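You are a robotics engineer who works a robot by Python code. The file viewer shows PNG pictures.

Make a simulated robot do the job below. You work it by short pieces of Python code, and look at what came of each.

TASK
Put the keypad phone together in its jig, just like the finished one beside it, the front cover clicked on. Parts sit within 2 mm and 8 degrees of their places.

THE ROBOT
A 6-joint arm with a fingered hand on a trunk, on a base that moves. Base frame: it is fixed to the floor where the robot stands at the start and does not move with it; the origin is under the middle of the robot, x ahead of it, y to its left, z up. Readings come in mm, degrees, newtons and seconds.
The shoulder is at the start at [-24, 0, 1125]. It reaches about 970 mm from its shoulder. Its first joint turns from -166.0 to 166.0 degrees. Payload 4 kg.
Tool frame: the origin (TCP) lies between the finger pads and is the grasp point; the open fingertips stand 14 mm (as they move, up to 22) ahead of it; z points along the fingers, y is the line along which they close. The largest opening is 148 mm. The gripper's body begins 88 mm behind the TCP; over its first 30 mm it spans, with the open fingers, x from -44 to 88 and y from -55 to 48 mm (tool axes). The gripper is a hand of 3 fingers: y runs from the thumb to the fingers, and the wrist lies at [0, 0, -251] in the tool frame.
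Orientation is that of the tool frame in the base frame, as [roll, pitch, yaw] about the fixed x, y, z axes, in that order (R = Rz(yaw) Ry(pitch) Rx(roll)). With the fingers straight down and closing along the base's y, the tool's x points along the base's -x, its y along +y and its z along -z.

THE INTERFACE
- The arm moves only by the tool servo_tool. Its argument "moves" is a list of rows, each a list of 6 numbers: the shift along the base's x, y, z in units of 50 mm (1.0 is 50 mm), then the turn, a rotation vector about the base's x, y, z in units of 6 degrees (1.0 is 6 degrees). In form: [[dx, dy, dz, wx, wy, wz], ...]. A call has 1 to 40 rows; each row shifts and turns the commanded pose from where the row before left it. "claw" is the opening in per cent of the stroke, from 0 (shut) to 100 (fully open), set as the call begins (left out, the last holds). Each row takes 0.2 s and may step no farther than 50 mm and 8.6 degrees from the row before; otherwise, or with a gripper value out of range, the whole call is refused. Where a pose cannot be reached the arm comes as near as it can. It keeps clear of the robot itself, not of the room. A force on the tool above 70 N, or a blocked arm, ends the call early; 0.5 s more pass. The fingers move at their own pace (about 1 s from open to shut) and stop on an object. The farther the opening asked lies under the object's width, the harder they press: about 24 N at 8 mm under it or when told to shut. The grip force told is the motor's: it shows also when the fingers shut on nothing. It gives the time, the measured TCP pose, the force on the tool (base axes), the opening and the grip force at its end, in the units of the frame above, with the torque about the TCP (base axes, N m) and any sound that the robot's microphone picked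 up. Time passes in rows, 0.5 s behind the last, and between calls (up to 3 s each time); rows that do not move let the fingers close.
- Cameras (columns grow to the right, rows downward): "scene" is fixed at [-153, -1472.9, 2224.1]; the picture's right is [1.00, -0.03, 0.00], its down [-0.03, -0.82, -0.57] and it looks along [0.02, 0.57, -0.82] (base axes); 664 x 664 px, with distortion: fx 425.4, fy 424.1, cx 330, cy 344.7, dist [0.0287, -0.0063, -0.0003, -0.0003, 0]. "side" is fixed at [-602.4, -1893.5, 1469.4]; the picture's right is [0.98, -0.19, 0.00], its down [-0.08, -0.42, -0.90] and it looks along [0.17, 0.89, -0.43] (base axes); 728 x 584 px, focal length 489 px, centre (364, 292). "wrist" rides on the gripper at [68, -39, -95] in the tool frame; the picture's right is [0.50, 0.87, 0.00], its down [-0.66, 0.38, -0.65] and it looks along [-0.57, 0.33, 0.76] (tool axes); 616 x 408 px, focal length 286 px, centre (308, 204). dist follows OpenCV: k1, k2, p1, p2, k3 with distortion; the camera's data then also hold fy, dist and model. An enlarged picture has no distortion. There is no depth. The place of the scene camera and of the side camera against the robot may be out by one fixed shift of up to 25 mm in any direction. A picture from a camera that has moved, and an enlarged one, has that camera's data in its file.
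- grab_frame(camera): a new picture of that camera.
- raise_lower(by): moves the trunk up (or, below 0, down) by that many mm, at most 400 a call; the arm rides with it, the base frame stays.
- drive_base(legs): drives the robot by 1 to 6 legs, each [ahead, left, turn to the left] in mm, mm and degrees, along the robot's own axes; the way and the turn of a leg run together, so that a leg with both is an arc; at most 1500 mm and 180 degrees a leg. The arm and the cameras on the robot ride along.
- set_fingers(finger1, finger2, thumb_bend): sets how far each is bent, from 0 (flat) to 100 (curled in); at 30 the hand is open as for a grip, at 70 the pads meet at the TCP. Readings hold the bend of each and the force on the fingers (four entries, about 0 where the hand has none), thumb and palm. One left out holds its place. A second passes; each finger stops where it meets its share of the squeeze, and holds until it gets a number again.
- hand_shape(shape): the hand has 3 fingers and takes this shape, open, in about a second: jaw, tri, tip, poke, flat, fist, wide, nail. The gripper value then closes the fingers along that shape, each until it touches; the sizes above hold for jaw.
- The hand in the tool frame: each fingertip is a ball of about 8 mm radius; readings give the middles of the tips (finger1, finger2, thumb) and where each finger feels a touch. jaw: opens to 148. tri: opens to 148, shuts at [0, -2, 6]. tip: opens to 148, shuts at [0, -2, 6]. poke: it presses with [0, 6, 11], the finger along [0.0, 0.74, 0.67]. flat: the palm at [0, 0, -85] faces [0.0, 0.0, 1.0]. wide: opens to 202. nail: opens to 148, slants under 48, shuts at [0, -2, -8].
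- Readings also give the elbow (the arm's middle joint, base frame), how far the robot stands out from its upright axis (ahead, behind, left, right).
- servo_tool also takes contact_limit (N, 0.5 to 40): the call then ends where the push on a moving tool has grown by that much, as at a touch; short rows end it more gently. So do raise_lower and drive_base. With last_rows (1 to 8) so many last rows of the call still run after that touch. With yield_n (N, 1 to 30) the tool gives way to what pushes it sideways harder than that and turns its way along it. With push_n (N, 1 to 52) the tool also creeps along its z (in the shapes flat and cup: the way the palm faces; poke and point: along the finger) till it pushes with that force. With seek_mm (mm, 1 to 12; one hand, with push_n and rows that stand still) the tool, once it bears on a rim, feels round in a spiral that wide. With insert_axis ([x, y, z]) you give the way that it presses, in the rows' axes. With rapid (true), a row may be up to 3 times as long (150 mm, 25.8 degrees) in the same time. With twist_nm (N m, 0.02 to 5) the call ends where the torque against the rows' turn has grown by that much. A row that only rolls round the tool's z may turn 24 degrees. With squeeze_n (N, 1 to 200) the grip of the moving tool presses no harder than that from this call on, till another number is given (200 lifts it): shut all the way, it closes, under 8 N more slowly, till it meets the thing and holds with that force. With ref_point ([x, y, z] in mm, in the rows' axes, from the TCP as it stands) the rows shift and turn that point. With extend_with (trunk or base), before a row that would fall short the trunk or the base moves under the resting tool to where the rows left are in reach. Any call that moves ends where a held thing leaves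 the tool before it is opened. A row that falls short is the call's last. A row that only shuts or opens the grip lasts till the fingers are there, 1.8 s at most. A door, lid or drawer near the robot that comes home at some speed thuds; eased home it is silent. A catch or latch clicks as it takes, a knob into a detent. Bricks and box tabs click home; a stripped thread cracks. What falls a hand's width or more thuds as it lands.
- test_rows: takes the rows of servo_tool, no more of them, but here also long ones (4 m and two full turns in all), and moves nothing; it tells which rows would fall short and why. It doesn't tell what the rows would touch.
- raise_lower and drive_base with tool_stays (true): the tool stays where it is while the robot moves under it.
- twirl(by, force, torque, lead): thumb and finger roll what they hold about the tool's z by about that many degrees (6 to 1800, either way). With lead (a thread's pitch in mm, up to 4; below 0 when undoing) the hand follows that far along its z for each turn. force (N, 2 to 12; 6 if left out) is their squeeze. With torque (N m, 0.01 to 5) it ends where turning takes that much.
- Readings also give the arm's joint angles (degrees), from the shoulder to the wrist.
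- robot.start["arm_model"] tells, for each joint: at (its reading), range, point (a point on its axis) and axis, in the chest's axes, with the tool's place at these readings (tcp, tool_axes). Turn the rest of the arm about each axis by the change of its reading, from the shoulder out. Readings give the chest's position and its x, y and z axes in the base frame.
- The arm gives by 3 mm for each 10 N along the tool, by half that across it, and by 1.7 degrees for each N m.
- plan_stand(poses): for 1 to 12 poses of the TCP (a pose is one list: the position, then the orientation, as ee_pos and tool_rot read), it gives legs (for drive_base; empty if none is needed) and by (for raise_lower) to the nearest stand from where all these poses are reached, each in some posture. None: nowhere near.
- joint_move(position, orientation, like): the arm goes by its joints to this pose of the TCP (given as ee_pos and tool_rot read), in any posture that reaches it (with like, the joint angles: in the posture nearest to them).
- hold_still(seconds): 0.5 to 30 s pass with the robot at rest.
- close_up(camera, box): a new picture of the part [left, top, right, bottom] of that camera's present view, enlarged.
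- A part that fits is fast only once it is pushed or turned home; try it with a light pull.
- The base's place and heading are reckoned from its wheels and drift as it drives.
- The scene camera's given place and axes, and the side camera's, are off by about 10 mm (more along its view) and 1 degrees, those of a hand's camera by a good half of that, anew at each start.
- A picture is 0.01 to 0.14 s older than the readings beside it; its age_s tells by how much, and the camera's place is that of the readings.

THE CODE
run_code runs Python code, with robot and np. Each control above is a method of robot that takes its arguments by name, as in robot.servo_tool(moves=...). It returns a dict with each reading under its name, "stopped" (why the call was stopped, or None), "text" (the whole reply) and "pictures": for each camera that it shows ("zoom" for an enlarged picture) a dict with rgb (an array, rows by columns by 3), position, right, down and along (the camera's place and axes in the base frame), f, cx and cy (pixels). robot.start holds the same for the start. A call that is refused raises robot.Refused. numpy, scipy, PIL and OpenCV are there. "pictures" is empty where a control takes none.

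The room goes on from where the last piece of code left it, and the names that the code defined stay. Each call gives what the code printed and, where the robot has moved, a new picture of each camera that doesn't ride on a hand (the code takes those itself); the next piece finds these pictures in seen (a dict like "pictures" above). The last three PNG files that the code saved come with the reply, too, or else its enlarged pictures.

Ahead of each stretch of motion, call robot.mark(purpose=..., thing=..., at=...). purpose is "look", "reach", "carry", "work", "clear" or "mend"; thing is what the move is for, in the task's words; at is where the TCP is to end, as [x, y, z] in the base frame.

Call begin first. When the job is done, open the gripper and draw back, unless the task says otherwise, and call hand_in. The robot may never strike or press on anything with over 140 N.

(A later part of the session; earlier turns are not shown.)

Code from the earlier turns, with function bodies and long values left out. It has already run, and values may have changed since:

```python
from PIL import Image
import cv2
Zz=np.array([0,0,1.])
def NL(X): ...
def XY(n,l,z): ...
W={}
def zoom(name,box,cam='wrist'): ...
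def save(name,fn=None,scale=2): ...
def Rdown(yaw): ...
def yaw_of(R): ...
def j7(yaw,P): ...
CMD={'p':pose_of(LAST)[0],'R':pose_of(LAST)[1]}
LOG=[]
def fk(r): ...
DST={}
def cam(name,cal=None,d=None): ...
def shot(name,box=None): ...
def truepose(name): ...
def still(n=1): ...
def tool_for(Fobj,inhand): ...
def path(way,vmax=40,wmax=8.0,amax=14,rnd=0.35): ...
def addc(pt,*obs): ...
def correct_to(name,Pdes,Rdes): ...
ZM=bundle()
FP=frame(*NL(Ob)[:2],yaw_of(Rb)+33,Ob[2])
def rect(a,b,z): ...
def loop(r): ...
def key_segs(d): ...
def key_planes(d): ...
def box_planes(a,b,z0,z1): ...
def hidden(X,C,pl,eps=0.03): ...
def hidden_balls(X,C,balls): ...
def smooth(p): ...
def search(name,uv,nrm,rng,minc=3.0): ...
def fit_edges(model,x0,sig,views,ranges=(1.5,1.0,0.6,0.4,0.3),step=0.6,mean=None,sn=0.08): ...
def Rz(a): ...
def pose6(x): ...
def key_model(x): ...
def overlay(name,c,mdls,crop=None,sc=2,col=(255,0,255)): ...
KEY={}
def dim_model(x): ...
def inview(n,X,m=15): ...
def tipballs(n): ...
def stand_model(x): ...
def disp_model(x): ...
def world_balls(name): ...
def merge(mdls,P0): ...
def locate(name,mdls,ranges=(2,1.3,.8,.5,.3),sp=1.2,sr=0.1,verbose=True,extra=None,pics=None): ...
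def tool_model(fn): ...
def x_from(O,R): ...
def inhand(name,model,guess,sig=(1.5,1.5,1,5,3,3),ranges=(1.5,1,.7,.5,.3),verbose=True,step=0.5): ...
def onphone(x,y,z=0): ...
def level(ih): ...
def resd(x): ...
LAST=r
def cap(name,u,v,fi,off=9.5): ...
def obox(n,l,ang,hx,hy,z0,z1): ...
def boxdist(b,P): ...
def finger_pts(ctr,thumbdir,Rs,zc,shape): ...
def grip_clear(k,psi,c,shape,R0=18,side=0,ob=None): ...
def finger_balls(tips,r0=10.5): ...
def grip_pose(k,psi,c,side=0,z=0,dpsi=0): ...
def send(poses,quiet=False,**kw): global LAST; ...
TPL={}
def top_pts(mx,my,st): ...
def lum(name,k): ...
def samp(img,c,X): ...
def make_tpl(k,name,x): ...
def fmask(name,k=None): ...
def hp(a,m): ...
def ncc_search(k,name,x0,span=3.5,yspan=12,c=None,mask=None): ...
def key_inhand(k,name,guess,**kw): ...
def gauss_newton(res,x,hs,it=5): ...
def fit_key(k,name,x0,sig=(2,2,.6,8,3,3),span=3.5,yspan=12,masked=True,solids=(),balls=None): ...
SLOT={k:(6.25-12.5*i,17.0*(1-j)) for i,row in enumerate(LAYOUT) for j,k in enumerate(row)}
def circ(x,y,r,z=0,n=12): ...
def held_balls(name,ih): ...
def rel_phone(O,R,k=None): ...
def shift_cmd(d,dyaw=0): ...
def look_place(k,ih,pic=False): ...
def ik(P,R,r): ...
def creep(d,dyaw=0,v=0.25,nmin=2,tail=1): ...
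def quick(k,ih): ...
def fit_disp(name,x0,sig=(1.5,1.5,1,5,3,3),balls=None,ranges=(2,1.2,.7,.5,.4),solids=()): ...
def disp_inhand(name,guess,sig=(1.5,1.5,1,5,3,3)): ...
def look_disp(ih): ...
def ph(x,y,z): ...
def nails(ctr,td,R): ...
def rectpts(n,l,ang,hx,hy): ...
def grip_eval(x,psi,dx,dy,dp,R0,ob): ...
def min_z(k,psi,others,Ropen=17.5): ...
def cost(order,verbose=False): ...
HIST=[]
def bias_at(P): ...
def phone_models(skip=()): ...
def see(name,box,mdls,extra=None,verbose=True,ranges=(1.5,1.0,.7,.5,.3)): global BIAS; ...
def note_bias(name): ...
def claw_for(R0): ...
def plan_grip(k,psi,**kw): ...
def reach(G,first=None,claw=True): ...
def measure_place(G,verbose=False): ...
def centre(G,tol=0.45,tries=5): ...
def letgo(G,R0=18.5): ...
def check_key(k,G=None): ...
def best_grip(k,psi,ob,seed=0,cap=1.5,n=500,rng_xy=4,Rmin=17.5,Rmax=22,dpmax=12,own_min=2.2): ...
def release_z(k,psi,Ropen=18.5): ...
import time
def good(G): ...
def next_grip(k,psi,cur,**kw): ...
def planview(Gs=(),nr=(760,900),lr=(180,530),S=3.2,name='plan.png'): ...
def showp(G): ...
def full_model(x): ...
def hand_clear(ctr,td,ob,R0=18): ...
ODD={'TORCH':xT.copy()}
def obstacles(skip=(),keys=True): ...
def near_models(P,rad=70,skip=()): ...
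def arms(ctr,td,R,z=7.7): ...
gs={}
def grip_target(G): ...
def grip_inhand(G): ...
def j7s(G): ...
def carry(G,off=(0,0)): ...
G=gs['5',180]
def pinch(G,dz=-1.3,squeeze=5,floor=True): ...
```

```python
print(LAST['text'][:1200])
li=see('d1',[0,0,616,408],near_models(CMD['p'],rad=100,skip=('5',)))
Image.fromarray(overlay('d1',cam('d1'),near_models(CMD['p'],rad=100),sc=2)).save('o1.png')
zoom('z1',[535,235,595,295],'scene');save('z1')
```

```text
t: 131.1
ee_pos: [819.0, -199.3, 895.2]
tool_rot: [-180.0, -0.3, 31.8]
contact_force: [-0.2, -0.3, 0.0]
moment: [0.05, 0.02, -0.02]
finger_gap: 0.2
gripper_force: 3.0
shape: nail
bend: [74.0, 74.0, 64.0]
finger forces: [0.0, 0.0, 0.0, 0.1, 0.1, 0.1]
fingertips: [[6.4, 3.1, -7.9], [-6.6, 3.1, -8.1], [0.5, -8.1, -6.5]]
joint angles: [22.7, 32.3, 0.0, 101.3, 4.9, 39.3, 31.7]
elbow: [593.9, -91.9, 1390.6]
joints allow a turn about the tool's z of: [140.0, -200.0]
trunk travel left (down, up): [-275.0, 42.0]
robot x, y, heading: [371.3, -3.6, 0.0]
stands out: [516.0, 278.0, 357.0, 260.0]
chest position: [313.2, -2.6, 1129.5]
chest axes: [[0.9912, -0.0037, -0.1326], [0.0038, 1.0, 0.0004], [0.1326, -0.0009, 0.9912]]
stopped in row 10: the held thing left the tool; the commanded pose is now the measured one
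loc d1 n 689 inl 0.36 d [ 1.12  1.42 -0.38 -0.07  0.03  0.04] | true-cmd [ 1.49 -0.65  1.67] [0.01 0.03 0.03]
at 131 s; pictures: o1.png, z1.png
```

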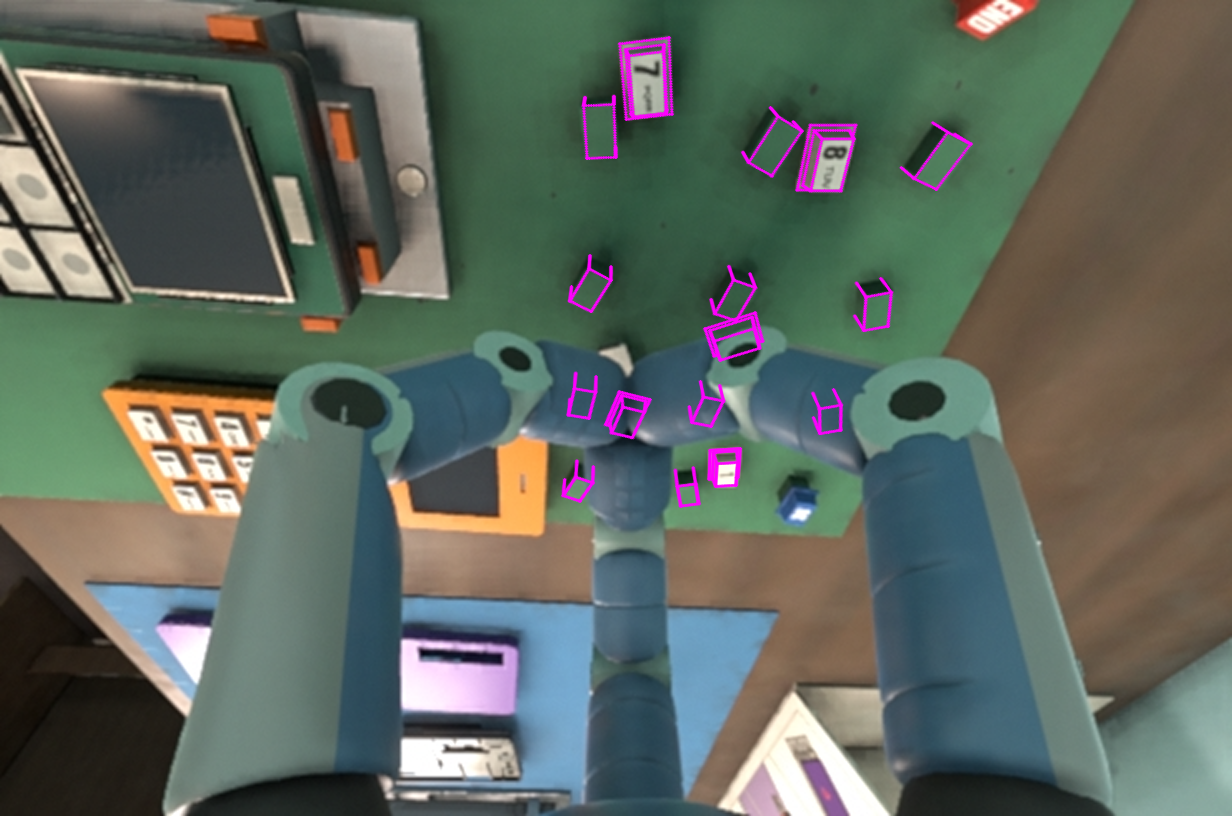

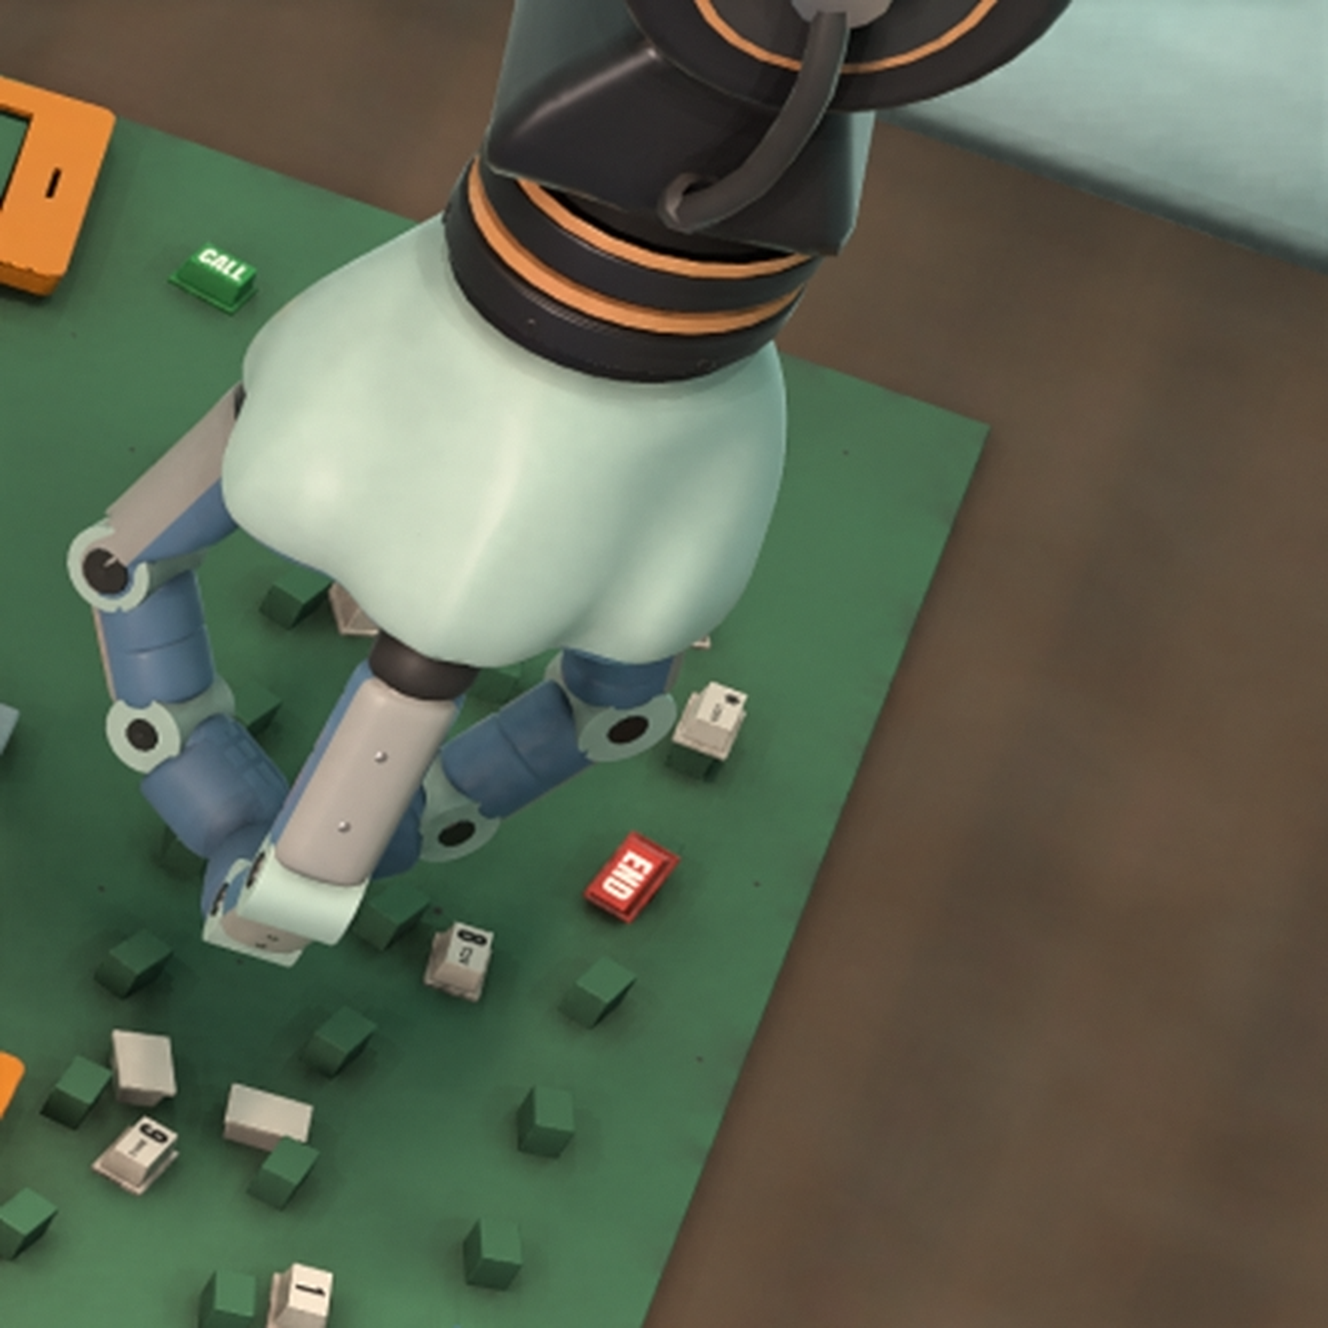

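```python
zoom('z1',[534,275,554,295],'scene');save('z1',scale=0.6)
for k in ['#','2','3','CALL','*','OK','BACK']:
    print(k,{psi:round(release_z(k,psi),1) for psi in (0,90,180,270)})
print(LOG[-2][2]['bend'],[ (r['t'],r['bend']) for _,_,r in LOG[-8:]])
print(robot.start['text'][:3000])
```

```text
# {0: 7.1, 90: 7.1, 180: 7.1, 270: 3.8}
2 {0: 7.1, 90: 7.1, 180: 2.6, 270: 7.1}
3 {0: 7.1, 90: 7.1, 180: 7.1, 270: 7.1}
CALL {0: 7.1, 90: 7.1, 180: 7.1, 270: 7.1}
* {0: 7.1, 90: 3.8, 180: 7.1, 270: 7.1}
OK {0: 2.6, 90: 5.6, 180: 7.1, 270: 7.1}
BACK {0: 3.3, 90: 3.8, 180: 3.3, 270: 3.3}
[72.0, 72.0, 61.0] [(118.7, [69.0, 69.0, 57.0]), (119.9, [70.0, 69.0, 57.0]), (121.3, [72.0, 73.0, 60.0]), (122.6, [74.0, 74.0, 64.0]), (126.6, [70.0, 70.0, 58.0]), (127.8, [70.0, 70.0, 58.0]), (128.8, [72.0, 72.0, 61.0]), (131.1, [74.0, 74.0, 64.0])]
t: 0.0
ee_pos: [303.4, -286.9, 1172.2]
tool_rot: [-179.9, 0.1, 180.0]
contact_force: [-0.1, -0.6, -0.3]
moment: [0.0, -0.02, 0.02]
finger_gap: 147.7
gripper_force: 0.0
shape: jaw
bend: [30.0, 30.0, 30.0]
finger forces: [0.0, 0.0, 0.0, 0.0, 0.0, 0.1]
fingertips: [[70.4, 40.7, 6.1], [-71.0, 40.7, 6.0], [0.1, -82.2, 6.7]]
joint angles: [45.2, 3.2, 0.0, 98.6, 5.6, 72.9, -136.6]
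elbow: [65.6, -44.0, 1485.7]
trunk travel left (down, up): [-275.0, 42.0]
robot x, y, heading: [-0.1, 0.3, 0.3]
stands out: [386.0, 278.0, 357.0, 378.0]
chest position: [-55.1, -0.4, 1129.3]
chest axes: [[0.9912, 0.0, -0.1322], [0.0, 1.0, 0.0], [0.1322, 0.0, 0.9912]]
at 131 s; pictures: z1.png
```

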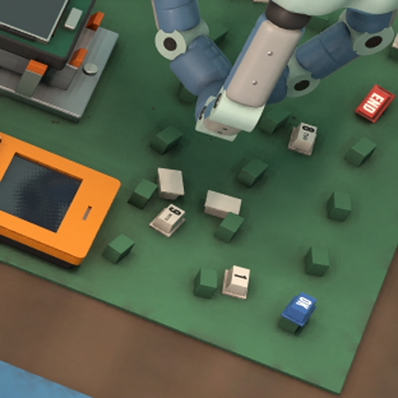

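```python
cs=cam('d1')
KEY['5']=np.array([817,262,ZM,95,0,0.]);ODD['5']=np.array([817,262,ZM+6.21,95,0,180.])
G=plan_grip('2',180,Rmin=18.5);j7s(G)
```

```text
grip 2 180 [ 0.2 -0.3 -6.5 18.5] own/pre/fin [4.5 1.  2.8] dstand J7 -90
  roll 0 J7 grip -90 place 18 now 31.7
  roll 120 J7 grip 150 place -102 now 31.7
  roll -120 J7 grip 30 place 138 now 31.7
at 131 s; pictures: none, as the robot has not moved
```

```python
G=plan_grip('2',180,Rmin=18.5,dpmax=3)
reach(G,first=CMD['p']+np.r_[(XY(*KEY['2'][:3])-CMD['p'])[:2]*0.1,0])
```

```text
grip 2 180 [ 1.2 -2.4 -2.6 18.5] own/pre/fin [3.6 1.  3.1] dstand J7 -94
t 136.0 stop None NL [853.17 504.69  20.27] F [-0.1, 0.1, 0.4] gap 20.8 gf 0.1 ff [0.0, 0.0, 0.1] tips [[16.3, 8.5, -7.5], [-15.8, 9.4, -8.7], [0.2, -19.6, -8.2]] touch None
loc m1 n 161 inl 0.45 d [-0.68  1.14  0.28 -0.08  0.05  0.22] | true-cmd [1.73 0.87 3.89] [-0.31  0.18  0.32]
key 2 moved [ 0.07 -0.01  0.01 -0.11  0.    0.  ] 0.66 182
at 136 s; pictures: scene, side, o1.png
```

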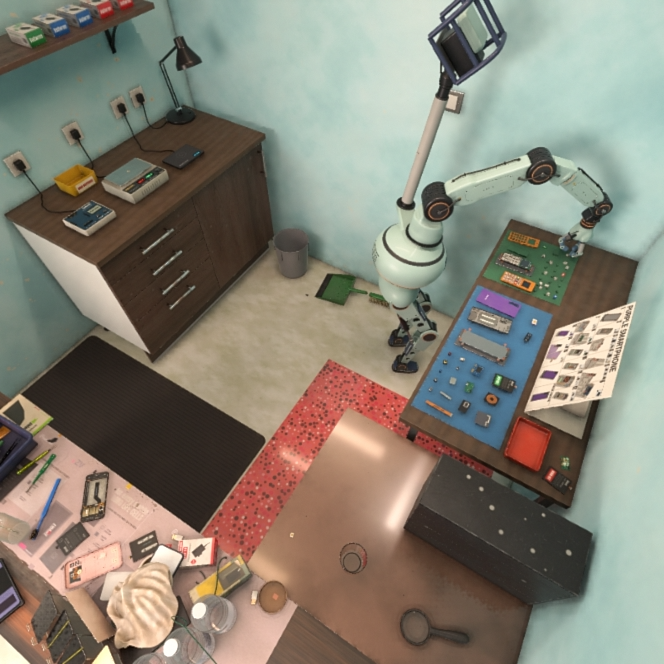

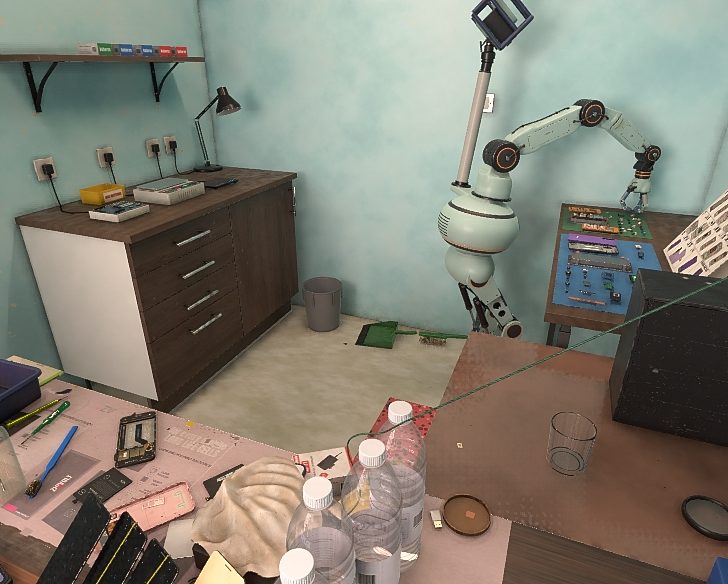

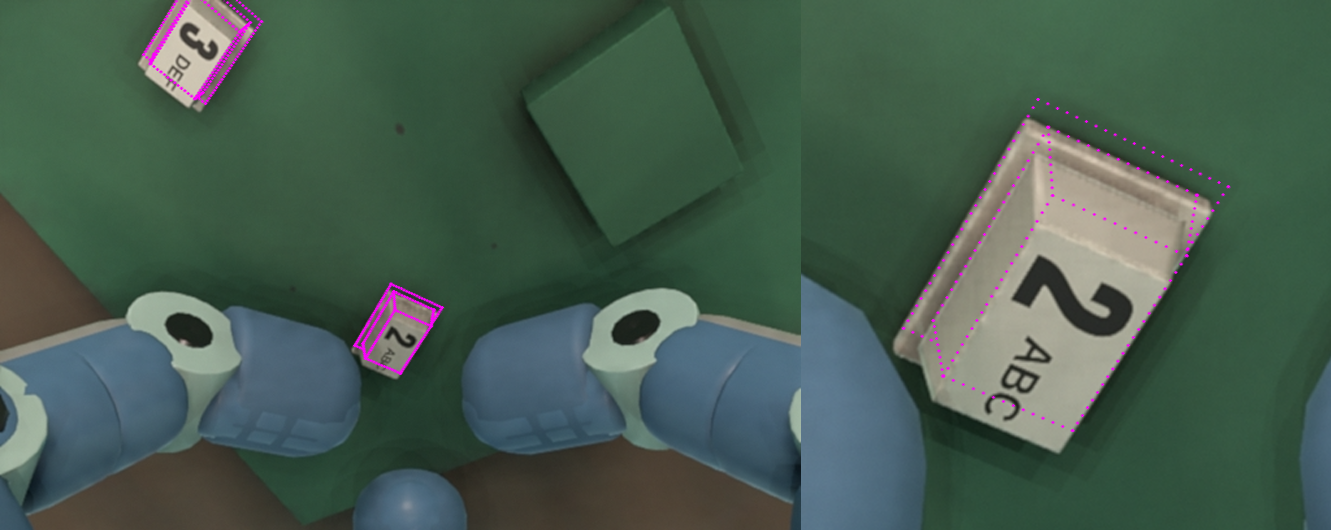

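```python
print(LAST['text'][:900]); print(CMD['p'],fk(LAST)[0])
```

```text
t: 136.0
ee_pos: [989.8, -43.6, 872.0]
tool_rot: [-179.8, -0.1, 178.8]
contact_force: [-0.1, 0.1, 0.4]
moment: [0.0, 0.02, -0.01]
finger_gap: 20.8
gripper_force: 0.1
shape: nail
bend: [70.0, 70.0, 57.0]
finger forces: [0.0, 0.0, 0.0, 0.1, 0.1, 0.2]
fingertips: [[16.3, 8.5, -7.5], [-15.8, 9.4, -8.7], [0.2, -19.6, -8.2]]
joint angles: [3.4, 51.5, 0.0, 65.2, 0.3, 55.8, -92.5]
elbow: [682.6, -19.7, 1284.8]
joints allow a turn about the tool's z of: [260.0, -80.0]
trunk travel left (down, up): [-275.0, 42.0]
robot x, y, heading: [371.2, -3.5, 0.0]
stands out: [689.0, 278.0, 357.0, 260.0]
chest position: [312.6, -2.1, 1129.4]
chest axes: [[0.9912, -0.0038, -0.1322], [0.0038, 1.0, 0.0], [0.1322, -0.0005, 0.9912]]
[988.96 -41.23 868.3 ] [988.33 -43.72 871.22]
at 136 s; pictures: none, as the robot has not moved
```

```python
def relocate(name,mdls,extra=None,verbose=True,spread=1.3):
    base=np.array([0.5,0.8,-0.1]);best=None
    for d in [(0,0),(1,0),(-1,0),(0,1),(0,-1),(1,1),(-1,-1),(1,-1),(-1,1)]:
        DST[name]=np.r_[base+np.r_[np.array(d)*spread,0],0,0,0]
        info=locate(name,mdls,extra=extra(name) if extra else None,verbose=False,ranges=(1.0,.7,.5,.3))
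        s=info['inl']-0.01*np.linalg.norm(DST[name][:3]-base)
        if best is None or s>best[0]: best=(s,DST[name].copy(),info)
    DST[name]=best[1]
    if verbose: print('loc',name,'n',best[2]['n'],'inl',best[2]['inl'],'d',DST[name],'| true-cmd',truepose(name)[0]-W[name]['cmd'][0])
    return best[2]
def see(name,box,mdls,extra=None,verbose=True,ranges=None):
    shot(name,box);return relocate(name,mdls,extra,verbose)
def refit(k,name='m2'):
    best=None
    for d in [(0,0),(1,0),(-1,0),(0,1),(0,-1),(1,1),(-1,-1),(1,-1),(-1,1)]:
        x0=KEY[k]+np.r_[np.array(d)*1.2,0,0,0,0]
        x,info=fit_edges(key_model,x0,[1,1,.02,4,.01,.01],[(name,cam(name),world_balls(name))],ranges=(1,.7,.5,.3),step=.4)
        if best is None or info['inl']>best[1]['inl']: best=(x,info)
        if info['inl']>0.9: break
    x,info=best;print('key',k,'moved',x-KEY[k],info['inl'],info['n']);KEY[k]=x;make_tpl(k,name,x);return x
def show_reach(k):
    Image.fromarray(np.hstack([overlay('m1',cam('m1'),near_models(XY(*KEY[k][:3]),rad=85),sc=1.3),overlay('m2',cam('m2'),[key_model(KEY[k])],crop=530)])).save('o1.png')
t0=time.time();relocate('m1',near_models(CMD['p'],rad=85));refit('2');show_reach('2');print(time.time()-t0)
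print([(np.round(NL(p)[:2]),b.round(1)) for p,b in HIST[-8:]])
```

```text
loc m1 n 148 inl 0.51 d [-0.23  2.06 -2.84 -0.05  0.02  0.09] | true-cmd [2.18 1.79 0.76]
key 2 moved [ 0.01  0.04 -0.01  0.2   0.    0.  ] 0.92 259
1.0286507606506348
[(array([606., 234.]), array([-0.3,  1. , -0.7])), (array([609., 315.]), array([-0.4,  0.3,  0.5])), (array([610., 315.]), array([-0.7,  0.9,  0.5])), (array([610., 315.]), array([-0.1,  0.3,  0.7])), (array([610., 315.]), array([0.2, 0.2, 0.7])), (array([795., 275.]), array([ 2.2,  0.2, -0.4])), (array([830., 273.]), array([ 0.6,  0.8, -1. ])), (array([852., 504.]), array([1.7, 0.9, 3.9]))]
at 136 s; pictures: o1.png
```

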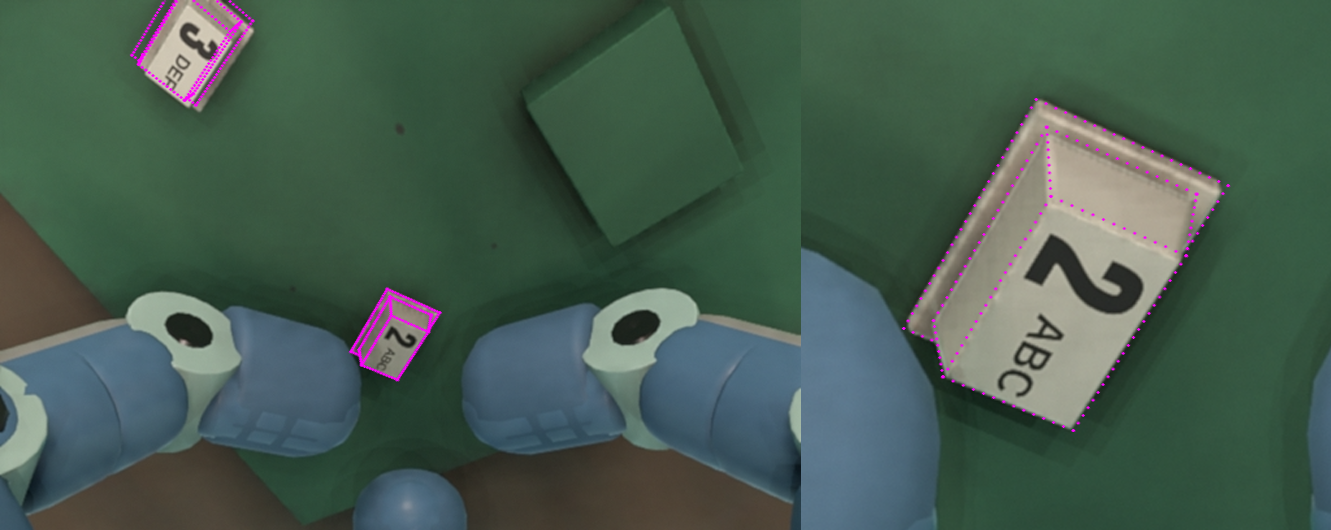

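```python
DST['m1']=np.r_[0.5,0.8,-0.1,0,0,0]
x=refit('2');x=refit('2')
xf,info=fit_edges(key_model,x,[3,3,3,4,.01,.01],[('m2',cam('m2'),world_balls('m2'))],ranges=(.5,.3,.3),step=.3);print(xf-x,info)
K3=KEY['3'].copy();T3_=TPL.get('3');x3=refit('3','m1')
xf,info=fit_edges(key_model,x3,[3,3,3,4,.01,.01],[('m1',cam('m1'),world_balls('m1'))],ranges=(.5,.3,.3),step=.3);print(xf-x3,info)
show_reach('2');print(truepose('m1')[0]-CMD['p'],NL(truepose('m1')[0])-[0,0,ZM])
```

```text
key 2 moved [ 2.34  1.02  0.01 -0.38 -0.    0.  ] 1.0 261
key 2 moved [ 0.   -0.    0.01 -0.   -0.    0.  ] 0.99 261
[-0.17 -0.31  0.54  0.01  0.    0.  ] {'n': 349, 'inl': 0.99, 'sd': array([0.04, 0.07, 0.12, 0.09, 0.01, 0.01])}
key 3 moved [ 1.23  0.48 -0.01  0.28 -0.    0.  ] 0.6 238
[ 0.3   0.1  -1.08 -0.11 -0.   -0.  ] {'n': 319, 'inl': 0.59, 'sd': array([0.05, 0.02, 0.16, 0.1 , 0.01, 0.01])}
[2.91 0.53 3.51] [854.02 506.08  20.47]
at 136 s; pictures: o1.png
```

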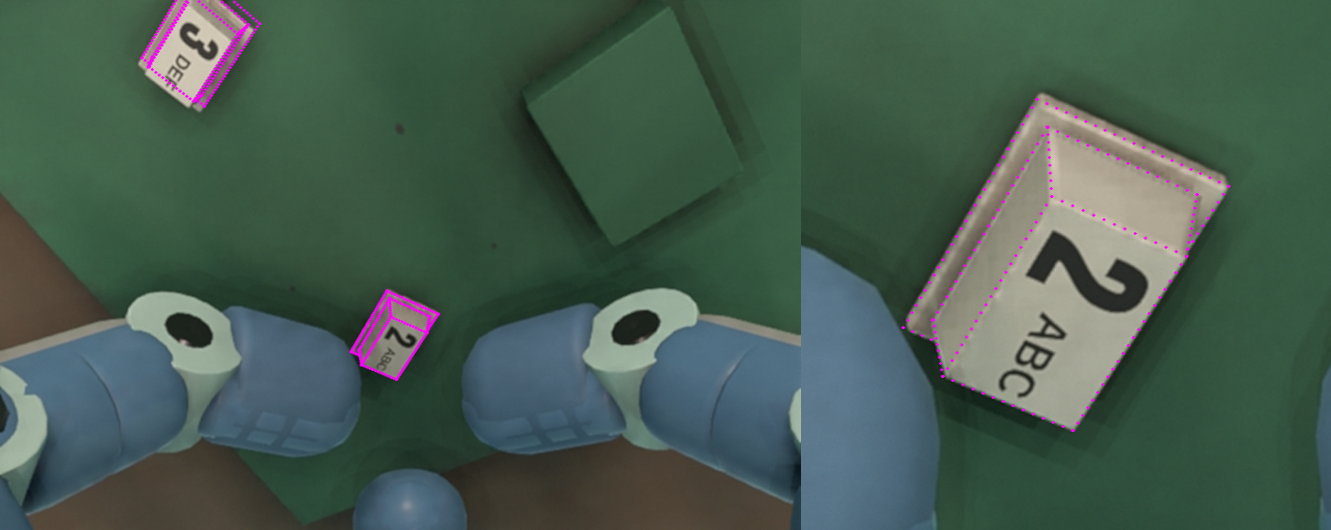

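```python
DST['m1']=np.r_[0.6,0.95,-0.4,0,0,0];refit('2')
HIST[:]=[(p,b+np.array([0.9,-1.0,2.7])) for p,b in HIST[:-1]];note_bias('m1')
G=plan_grip('2',180,Rmin=18.5,Rmax=18.5,dpmax=3)
def trial(G,h=3.0):
    k=G['k'];robot.mark(purpose='carry',thing=f'key {k} into its pocket',at=onphone(*SLOT[k],4)[0].tolist())
    p0,R0=CMD['p'].copy(),CMD['R'];r=send([(p0+Zz*(h*.5+.3),R0),(p0+Zz*(h+.7),R0)])
    shot('m4',[255,150,365,223]);DST['m4']=np.zeros(6)
    ih,x,info=key_inhand(k,'m4',G['ih'],sig=(2,2,.25,10,3,3),yspan=20);G['ih0']=G['ih'];G['ih']=ih;G['info']=info
    a,b=W['m3']['rgb'],W['m4']['rgb'];g=lambda im:(255*(im.mean(2)/255)**.7)
    d=np.stack([g(a),g(b),g(b)],-1).astype(np.uint8);cr=(slice(170,408),slice(190,470))
    Image.fromarray(cv2.resize(np.hstack([a[cr],b[cr],d[cr]]),None,fx=2,fy=2,interpolation=cv2.INTER_CUBIC)).save('o3.png')
pinch(G)
if good(G): trial(G)
```

```text
key 2 moved [-0.09  0.01  0.    0.01  0.    0.  ] 0.98 260
grip 2 180 [ 0.4 -0.4 -3.  18.5] own/pre/fin [4.4 1.  3.7] dstand J7 -93
t 137.2 stop None NL [853.08 502.25   1.07] F [0.9, 1.1, 5.5] gap 21.1 gf 0.0 ff [4.7, 0.0, 0.0] tips [[14.8, 8.9, -8.8], [-15.8, 9.4, -8.7], [0.2, -19.6, -8.2]] touch [[36.9, 16.8, -6.7], None, None]
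a finger stands on something
Traceback (most recent call last):
  File "code116", line 13, in <module>
    if good(G): trial(G)
       ~~~~^^^
  File "code91", line 2, in good
    ff=[LAST['finger forces'][i] for i in (0,1,4)];i=G['info'];tilt=np.degrees(np.arccos(min(1,abs(G['ih'][1][2,2]))))
                                                     ~^^^^^^^^
KeyError: 'info'
at 137 s; pictures: scene, side
```

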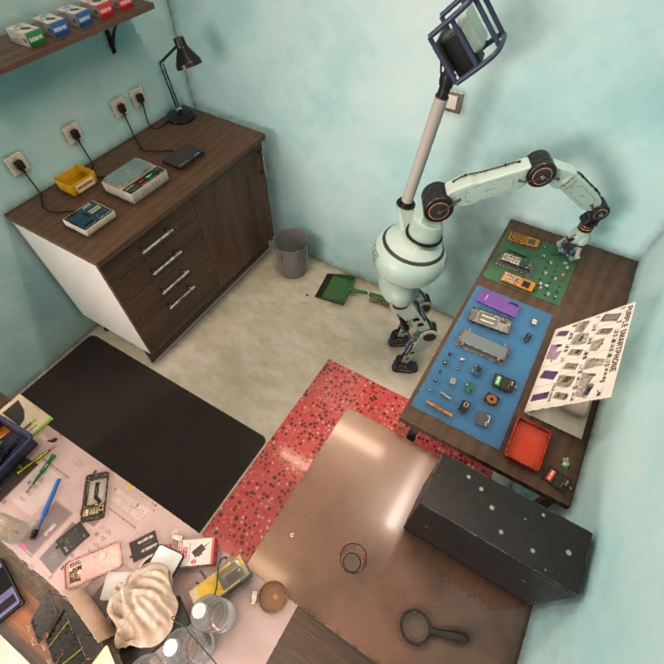

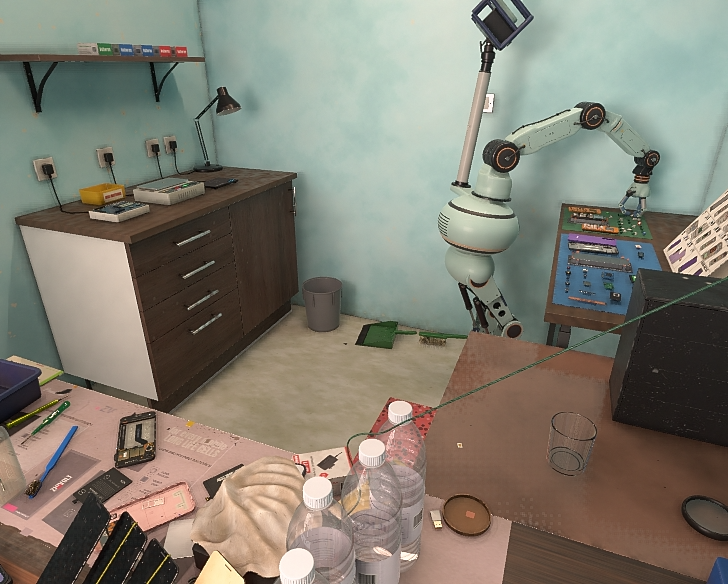

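```python
shot('q1',[160,45,460,244]);DST['q1']=np.r_[0.6,0.95,-0.4,0,0,0]
def dstand_model(x):
    O,R=pose6([x[0],x[1],ZM,x[2],0,0]);return O,R,np.array(loop(rect(x[3],x[4],8))),[]
best=None
for dn in (0,1.5,3):
  for dl in (-1,0.5,2):
    x,info=fit_edges(dstand_model,[802.7+dn,483.4+dl,8.7,11,13.5],[2,2,3,.7,.7],[('m1',cam('m1'),world_balls('m1'))],ranges=(1.5,1,.7,.5,.3))
    if best is None or info['inl']>best[1]['inl']: best=(x,info)
print(best)
P,R=truepose('q1');print('touch at',NL(P+R@np.array([36.9,16.8,-6.7]))-[0,0,ZM], 'tcp',NL(P)-[0,0,ZM])
Image.fromarray(np.hstack([overlay(n,cam(n),[dstand_model(best[0]),key_model(KEY['2'])],sc=1.3) for n in ('m1','q1')])).save('o1.png')
```

```text
(array([804.31, 484.47,   7.95,  10.93,  13.93]), {'n': 162, 'inl': 0.99, 'sd': array([0.01, 0.01, 0.06, 0.01, 0.01])})
touch at [812.93 498.87   7.22] tcp [853.19 503.31   0.3 ]
at 137 s; pictures: o1.png
```

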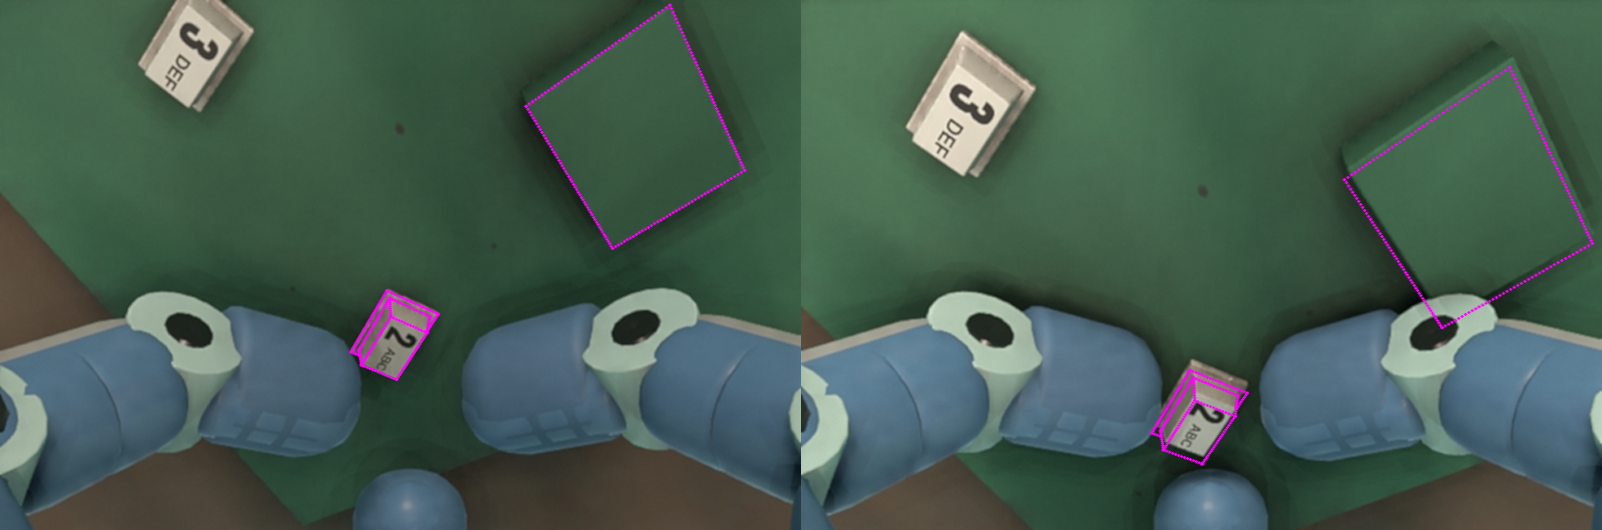

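```python
_obst2=obstacles
def obstacles(skip=(),keys=True):
    ob=_obst2(skip,keys);ob['dstand']=obox(804.3,484.5,8,11,14,0,8);return ob
relocate('q1',[key_model(KEY['2']),dstand_model(best[0])])
G=plan_grip('2',180,Rmin=18.5,Rmax=18.5,dpmax=8,cap=2.3)
Pg,Rg=grip_target(G);Pt,Rt=truepose('q1');print(NL(Pg)-NL(Pt),yaw_of(Rg)-yaw_of(Rt))
```

```text
loc q1 n 166 inl 0.8 d [1.68 1.37 0.18 0.01 0.   0.09] | true-cmd [3.44 0.44 5.37]
grip 2 180 [ 0.1 -0.4 -8.  18.5] own/pre/fin [4.5 1.8 3.6] dstand J7 -88
[-0.18 -0.21 -0.89] -4.85293046595757
at 137 s; pictures: none, as the robot has not moved
```

```python
G['p']=np.array([-0.7,-2.2,-5,18.5]);print(grip_eval(KEY['2'],180,*G['p'],obstacles(skip=('2',)))[:4])
def close_on(G,squeeze=5):
    k=G['k'];r=send(still(3),claw=0,squeeze_n=squeeze)
    shot('m3',[255,150,365,223]);DST['m3']=np.zeros(6)
    ih,x,info=key_inhand(k,'m3',grip_inhand(G),sig=(2,2,.25,10,2,2),yspan=24)
    Image.fromarray(overlay('m3',cam('m3'),[key_model(x)],sc=1.3)).save('o2.png')
    G['ih']=ih;G['info']=info;return info
Pg,Rg=grip_target(G);d=Pg-Pt;d[2]=0;p0=CMD['p'].copy()
robot.mark(purpose='mend',thing='key 2',at=Pg.tolist())
r=send([(p0+Zz*2.2+d*0.4,Rg),(p0+Zz*1.6+d,Rg),(p0+d,Rg)])
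if all(t is None or t[2]>-3 for t in (r.get('touch') or [None])[:3]):
    robot.mark(purpose='reach',thing='key 2',at=Pg.tolist());close_on(G)
    if good(G): trial(G)
```

```text
(np.float64(3.709356934811728), np.float64(1.144472186512015), np.float64(3.9449663308879845), 'dstand')
t 138.1 stop None NL [852.65 502.92   0.27] F [1.1, 0.8, 5.7] gap 21.7 gf 0.1 ff [4.4, 0.1, 0.0] tips [[16.2, 9.7, -7.6], [-15.8, 9.4, -8.7], [0.2, -19.6, -8.2]] touch [[37.7, 16.7, -8.0], None, None]
at 138 s; pictures: scene, side
```

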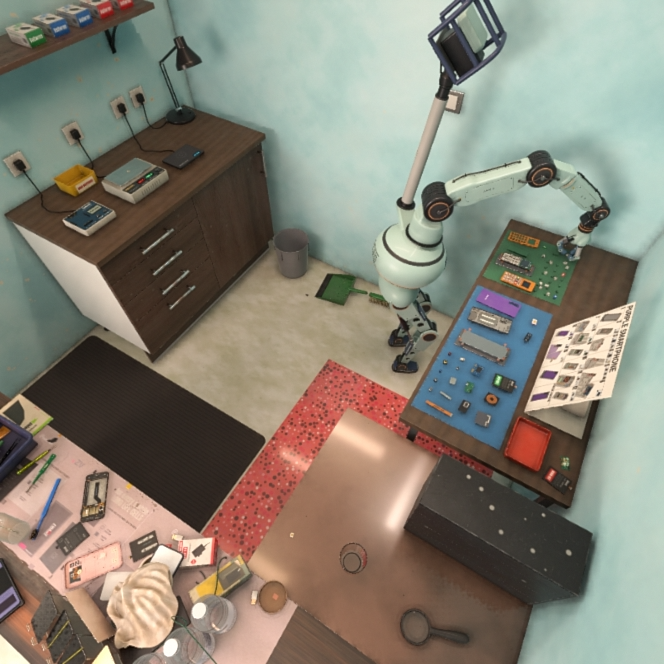

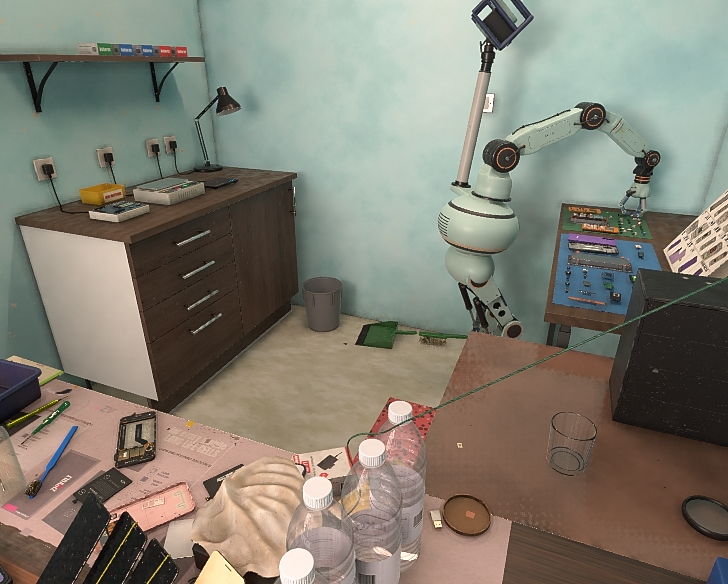

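```python
see('q2',[160,45,460,244],[key_model(KEY['2']),dstand_model(best[0])])
for n,t in (('q1',[36.9,16.8,-6.7]),('q2',[37.7,16.7,-8.0])):
    P,R=truepose(n);print('touch at',NL(P+R@np.array(t))-[0,0,ZM], 'tcp',NL(P)-[0,0,ZM],yaw_of(R))
print(NL(Pg),yaw_of(Rg),NL(CMD['p'])-[0,0,ZM],NL(p0)-[0,0,ZM],LAST['text'][:500])
Image.fromarray(np.hstack([overlay(n,cam(n),[dstand_model(best[0]),key_model(KEY['2'])],sc=1.3) for n in ('q1','q2')])).save('o1.png')
```

```text
loc q2 n 169 inl 0.81 d [ 1.34  0.7  -0.45  0.04  0.07 -0.02] | true-cmd [2.92 0.23 4.88]
touch at [813.61 499.74   7.81] tcp [853.87 504.24   0.88] 177.90148547760865
touch at [814.19 500.1    8.64] tcp [855.2  503.81   0.38] 176.0671089413309
[855.51 504.27 851.31] 176.048555011651 [852.87 502.03  -4.49] [851.23 502.    -4.49] t: 138.1
ee_pos: [988.4, -44.8, 852.0]
tool_rot: [179.8, -0.2, 176.0]
contact_force: [1.1, 0.8, 5.7]
moment: [0.13, 0.16, -0.02]
finger_gap: 21.7
gripper_force: 0.1
shape: nail
bend: [70.0, 70.0, 57.0]
finger forces: [4.4, 0.1, 0.0, 0.0, 0.0, 0.0]
fingertips: [[16.2, 9.7, -7.6], [-15.8, 9.4, -8.7], [0.2, -19.6, -8.2]]
touch: [[37.7, 16.7, -8.0], -, -]
joint angles: [3.8, 53.3, 0.0, 64.9, 0.8, 54.3, -90.4]
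elbow: [686.2, -23.3, 1274.4]
joints allow a turn about the tool's z of: [260.0, -80.0]
tru
at 138 s; pictures: o1.png
```

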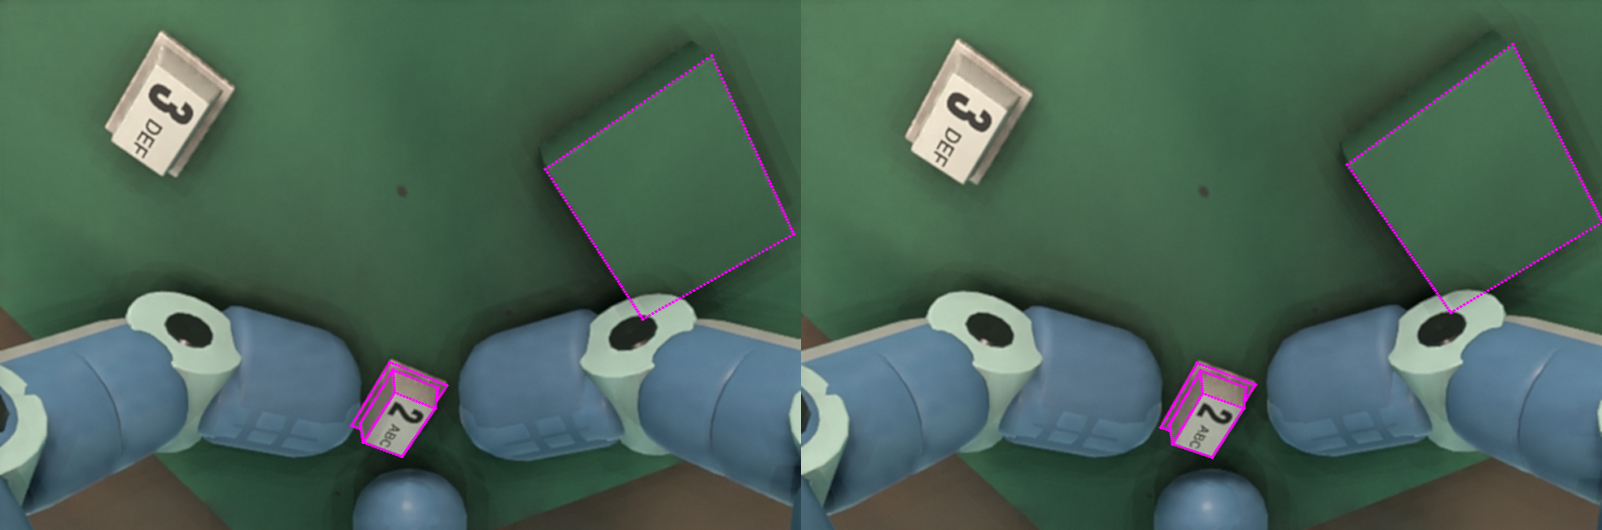

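```python
robot.mark(purpose='reach',thing='key 2',at=Pg.tolist())
r=send([(CMD['p']+Zz*0.2,CMD['R'])],claw=claw_for(16.0))
if all(t is None or t[2]>-3.5 for t in (r.get('touch') or [None])[:3]):
    close_on(G)
    if good(G): trial(G)
```

```text
t 139.2 stop None NL [853.37 503.27  -1.53] F [0.3, -0.8, 1.5] gap 15.8 gf 0.1 ff [1.0, 0.2, 1.3] tips [[11.5, 7.4, -9.8], [-13.4, 7.0, -9.1], [0.0, -15.6, -9.2]] touch [[9.3, 0.4, -1.8], None, [-0.1, -15.1, -0.9]]
t 140.3 stop None NL [853.24 503.66  -1.13] F [-0.29, 0.51, 4.07] gap 9.8 gf 5.2 ff [6.5, 6.0, 6.0] tips [[10.7, 5.8, -7.4], [-11.1, 6.1, -7.8], [-0.4, -12.3, -8.0]] touch [[9.1, 3.1, -1.5], [-8.1, 4.4, -0.5], [1.3, -7.3, -2.0]]
in hand 2 [-0.22 -2.25  0.04] rot [  2.61   0.71 -10.9 ] {'ncc0': 0.76, 'ncc': 0.96, 'vis': 0.69, 'n': 80, 'inl': 0.82}
t 141.0 stop None NL [852.3  501.62   1.17] F [-1.4, 0.8, -0.7] gap 9.8 gf 5.7 ff [4.7, 3.7, 5.9] tips [[12.1, 5.9, -7.5], [-11.1, 6.1, -7.8], [-0.4, -12.3, -8.0]] touch [[8.5, 1.4, -0.5], [-5.8, 4.8, -2.0], [1.7, -7.4, -2.8]]
in hand 2 [-0.27 -2.38  0.08] rot [ 1.53 -0.46 -1.14] {'ncc0': 0.74, 'ncc': 0.96, 'vis': 0.69, 'n': 75, 'inl': 0.77}
at 141 s; pictures: scene, side, o2.png, o3.png
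```

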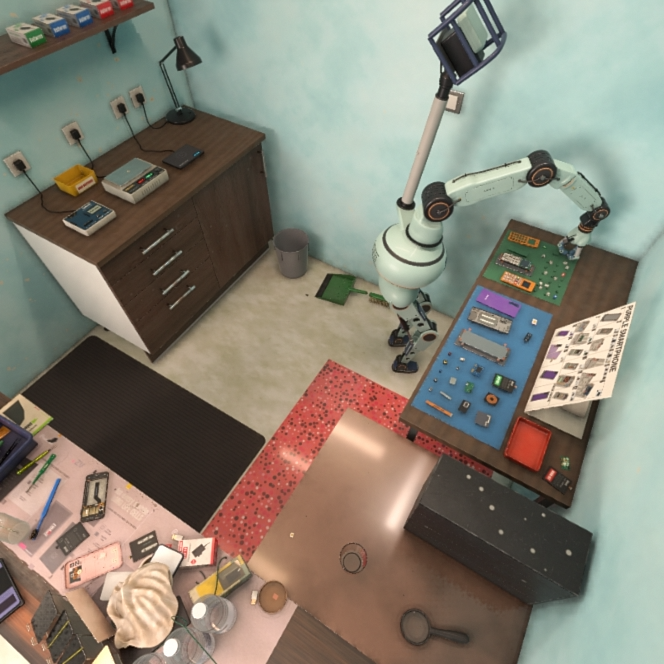

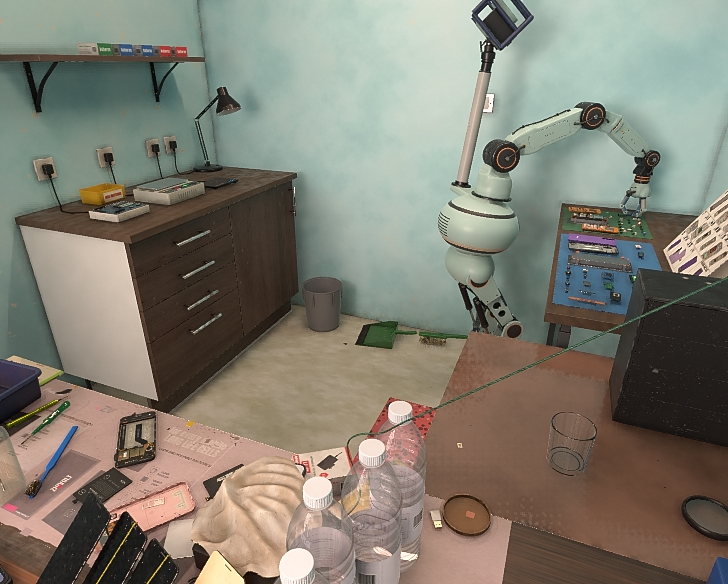

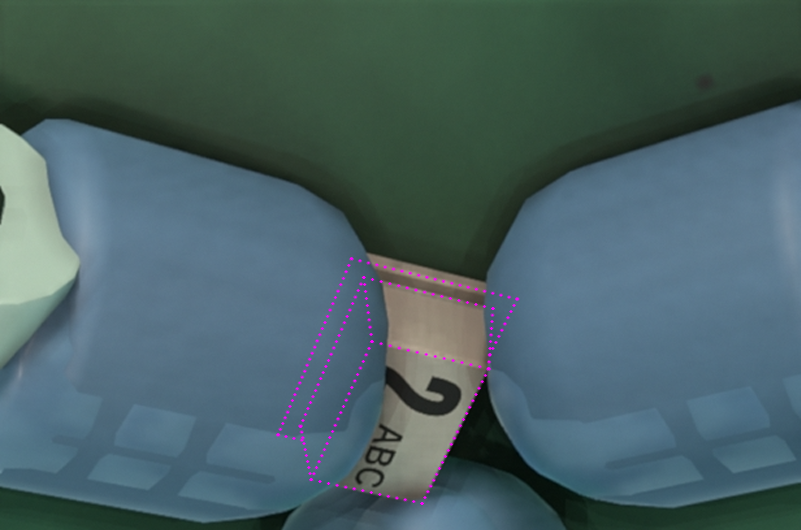

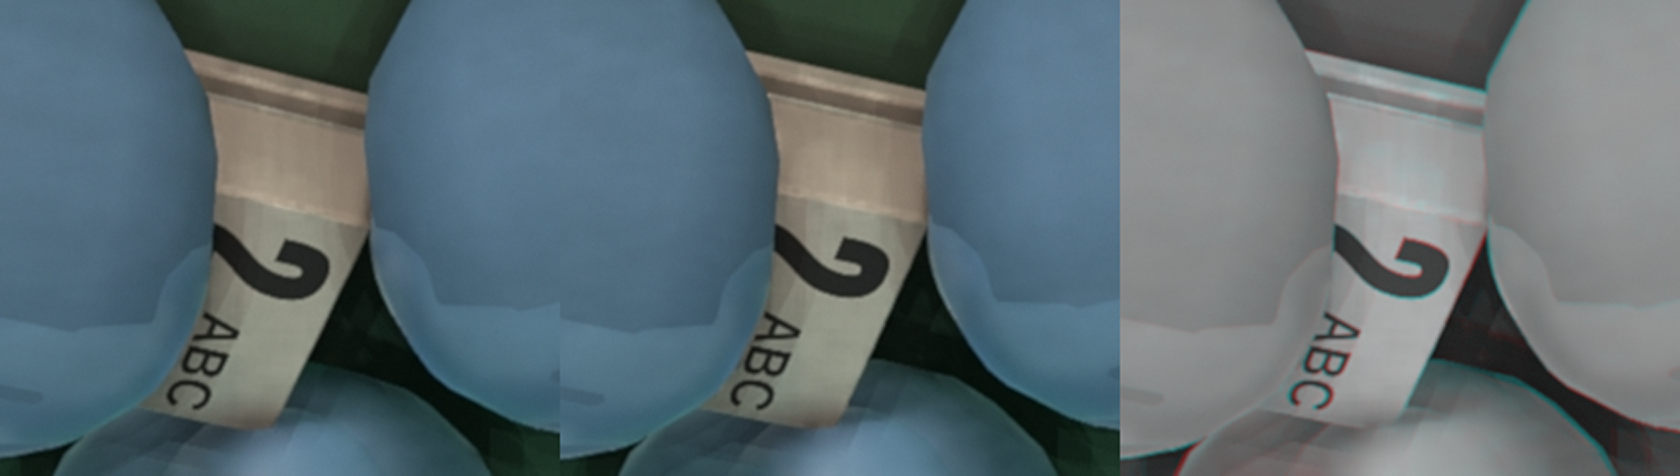

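```python
def carry(G,off=(0,0),vmax=32,amax=8):
    k=G['k'];z=G['zr']=release_z(k,G['psi']);G['off']=np.array(off,float)
    Pt,Rt=tool_for(onphone(SLOT[k][0]+off[0],SLOT[k][1]+off[1],0),level(G['ih']));Pt[2]=FP[0][2]+z
    robot.mark(purpose='carry',thing=f'key {k} into its pocket',at=Pt.tolist())
    b=bias_at(Pt);Pc=Pt-b;p0=CMD['p'].copy();R0=CMD['R'];H=ZM+47-b[2]
    lift=[(p0+Zz*h,R0) for h in (4,11)];CMD['p']=lift[-1][0]
    d=(Pc-p0)[:2];L=np.linalg.norm(d)
    poses=path([(np.r_[p0[:2]+d/L*min(10,max(0,L-130)*.2),H-2],R0),(np.r_[Pc[:2],H],Rt),(Pc+Zz*(3 if z<4 else 1.5),Rt)],vmax=vmax,amax=amax);CMD['p']=p0
    r=send(lift+poses+[(Pc+Zz*0.5,Rt)])
    if r['stopped']: return None
    return measure_place(G,True)
if carry(G): print(centre(G,tol=0.4));showp(G)
```

```text
t 146.4 stop None NL [650.28 314.39  29.07] F [0.1, 0.1, 4.2] gap 8.2 gf 5.3 ff [10.1, 3.6, 9.9] tips [[9.2, 6.3, -9.3], [-8.9, 4.9, -8.6], [-0.7, -12.0, -8.9]] touch [[10.8, 5.1, -2.6], [-5.3, -0.1, -1.7], [1.8, -8.5, -2.1]]
loc p1 n 222 inl 0.85 d [-1.09  0.54 -1.11  0.04 -0.07 -0.05] | true-cmd [ 0.14 -1.55  1.71]
  key vs pocket [ 0.87 -0.45  1.36 -2.6   0.98 12.98] | in hand [ 0.68 -1.71  0.25] ncc 0.89 loc 222 0.85 | ff [10.1, 3.6, 9.9] Fz 4.2
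  key vs pocket [-1.23  0.04  1.78 -3.33 -0.96  1.15] | in hand [ 0.73 -1.54  0.28] ncc 0.89 loc 201 0.66 | ff [8.9, 3.7, 10.0] Fz 1.4
  key vs pocket [-0.38  0.27  2.17 -3.06 -1.06  0.13] | in hand [ 0.76 -1.49  0.28] ncc 0.89 loc 200 0.66 | ff [8.5, 3.6, 11.1] Fz 2.6
True
at 148 s; pictures: scene, side, o2.png
```

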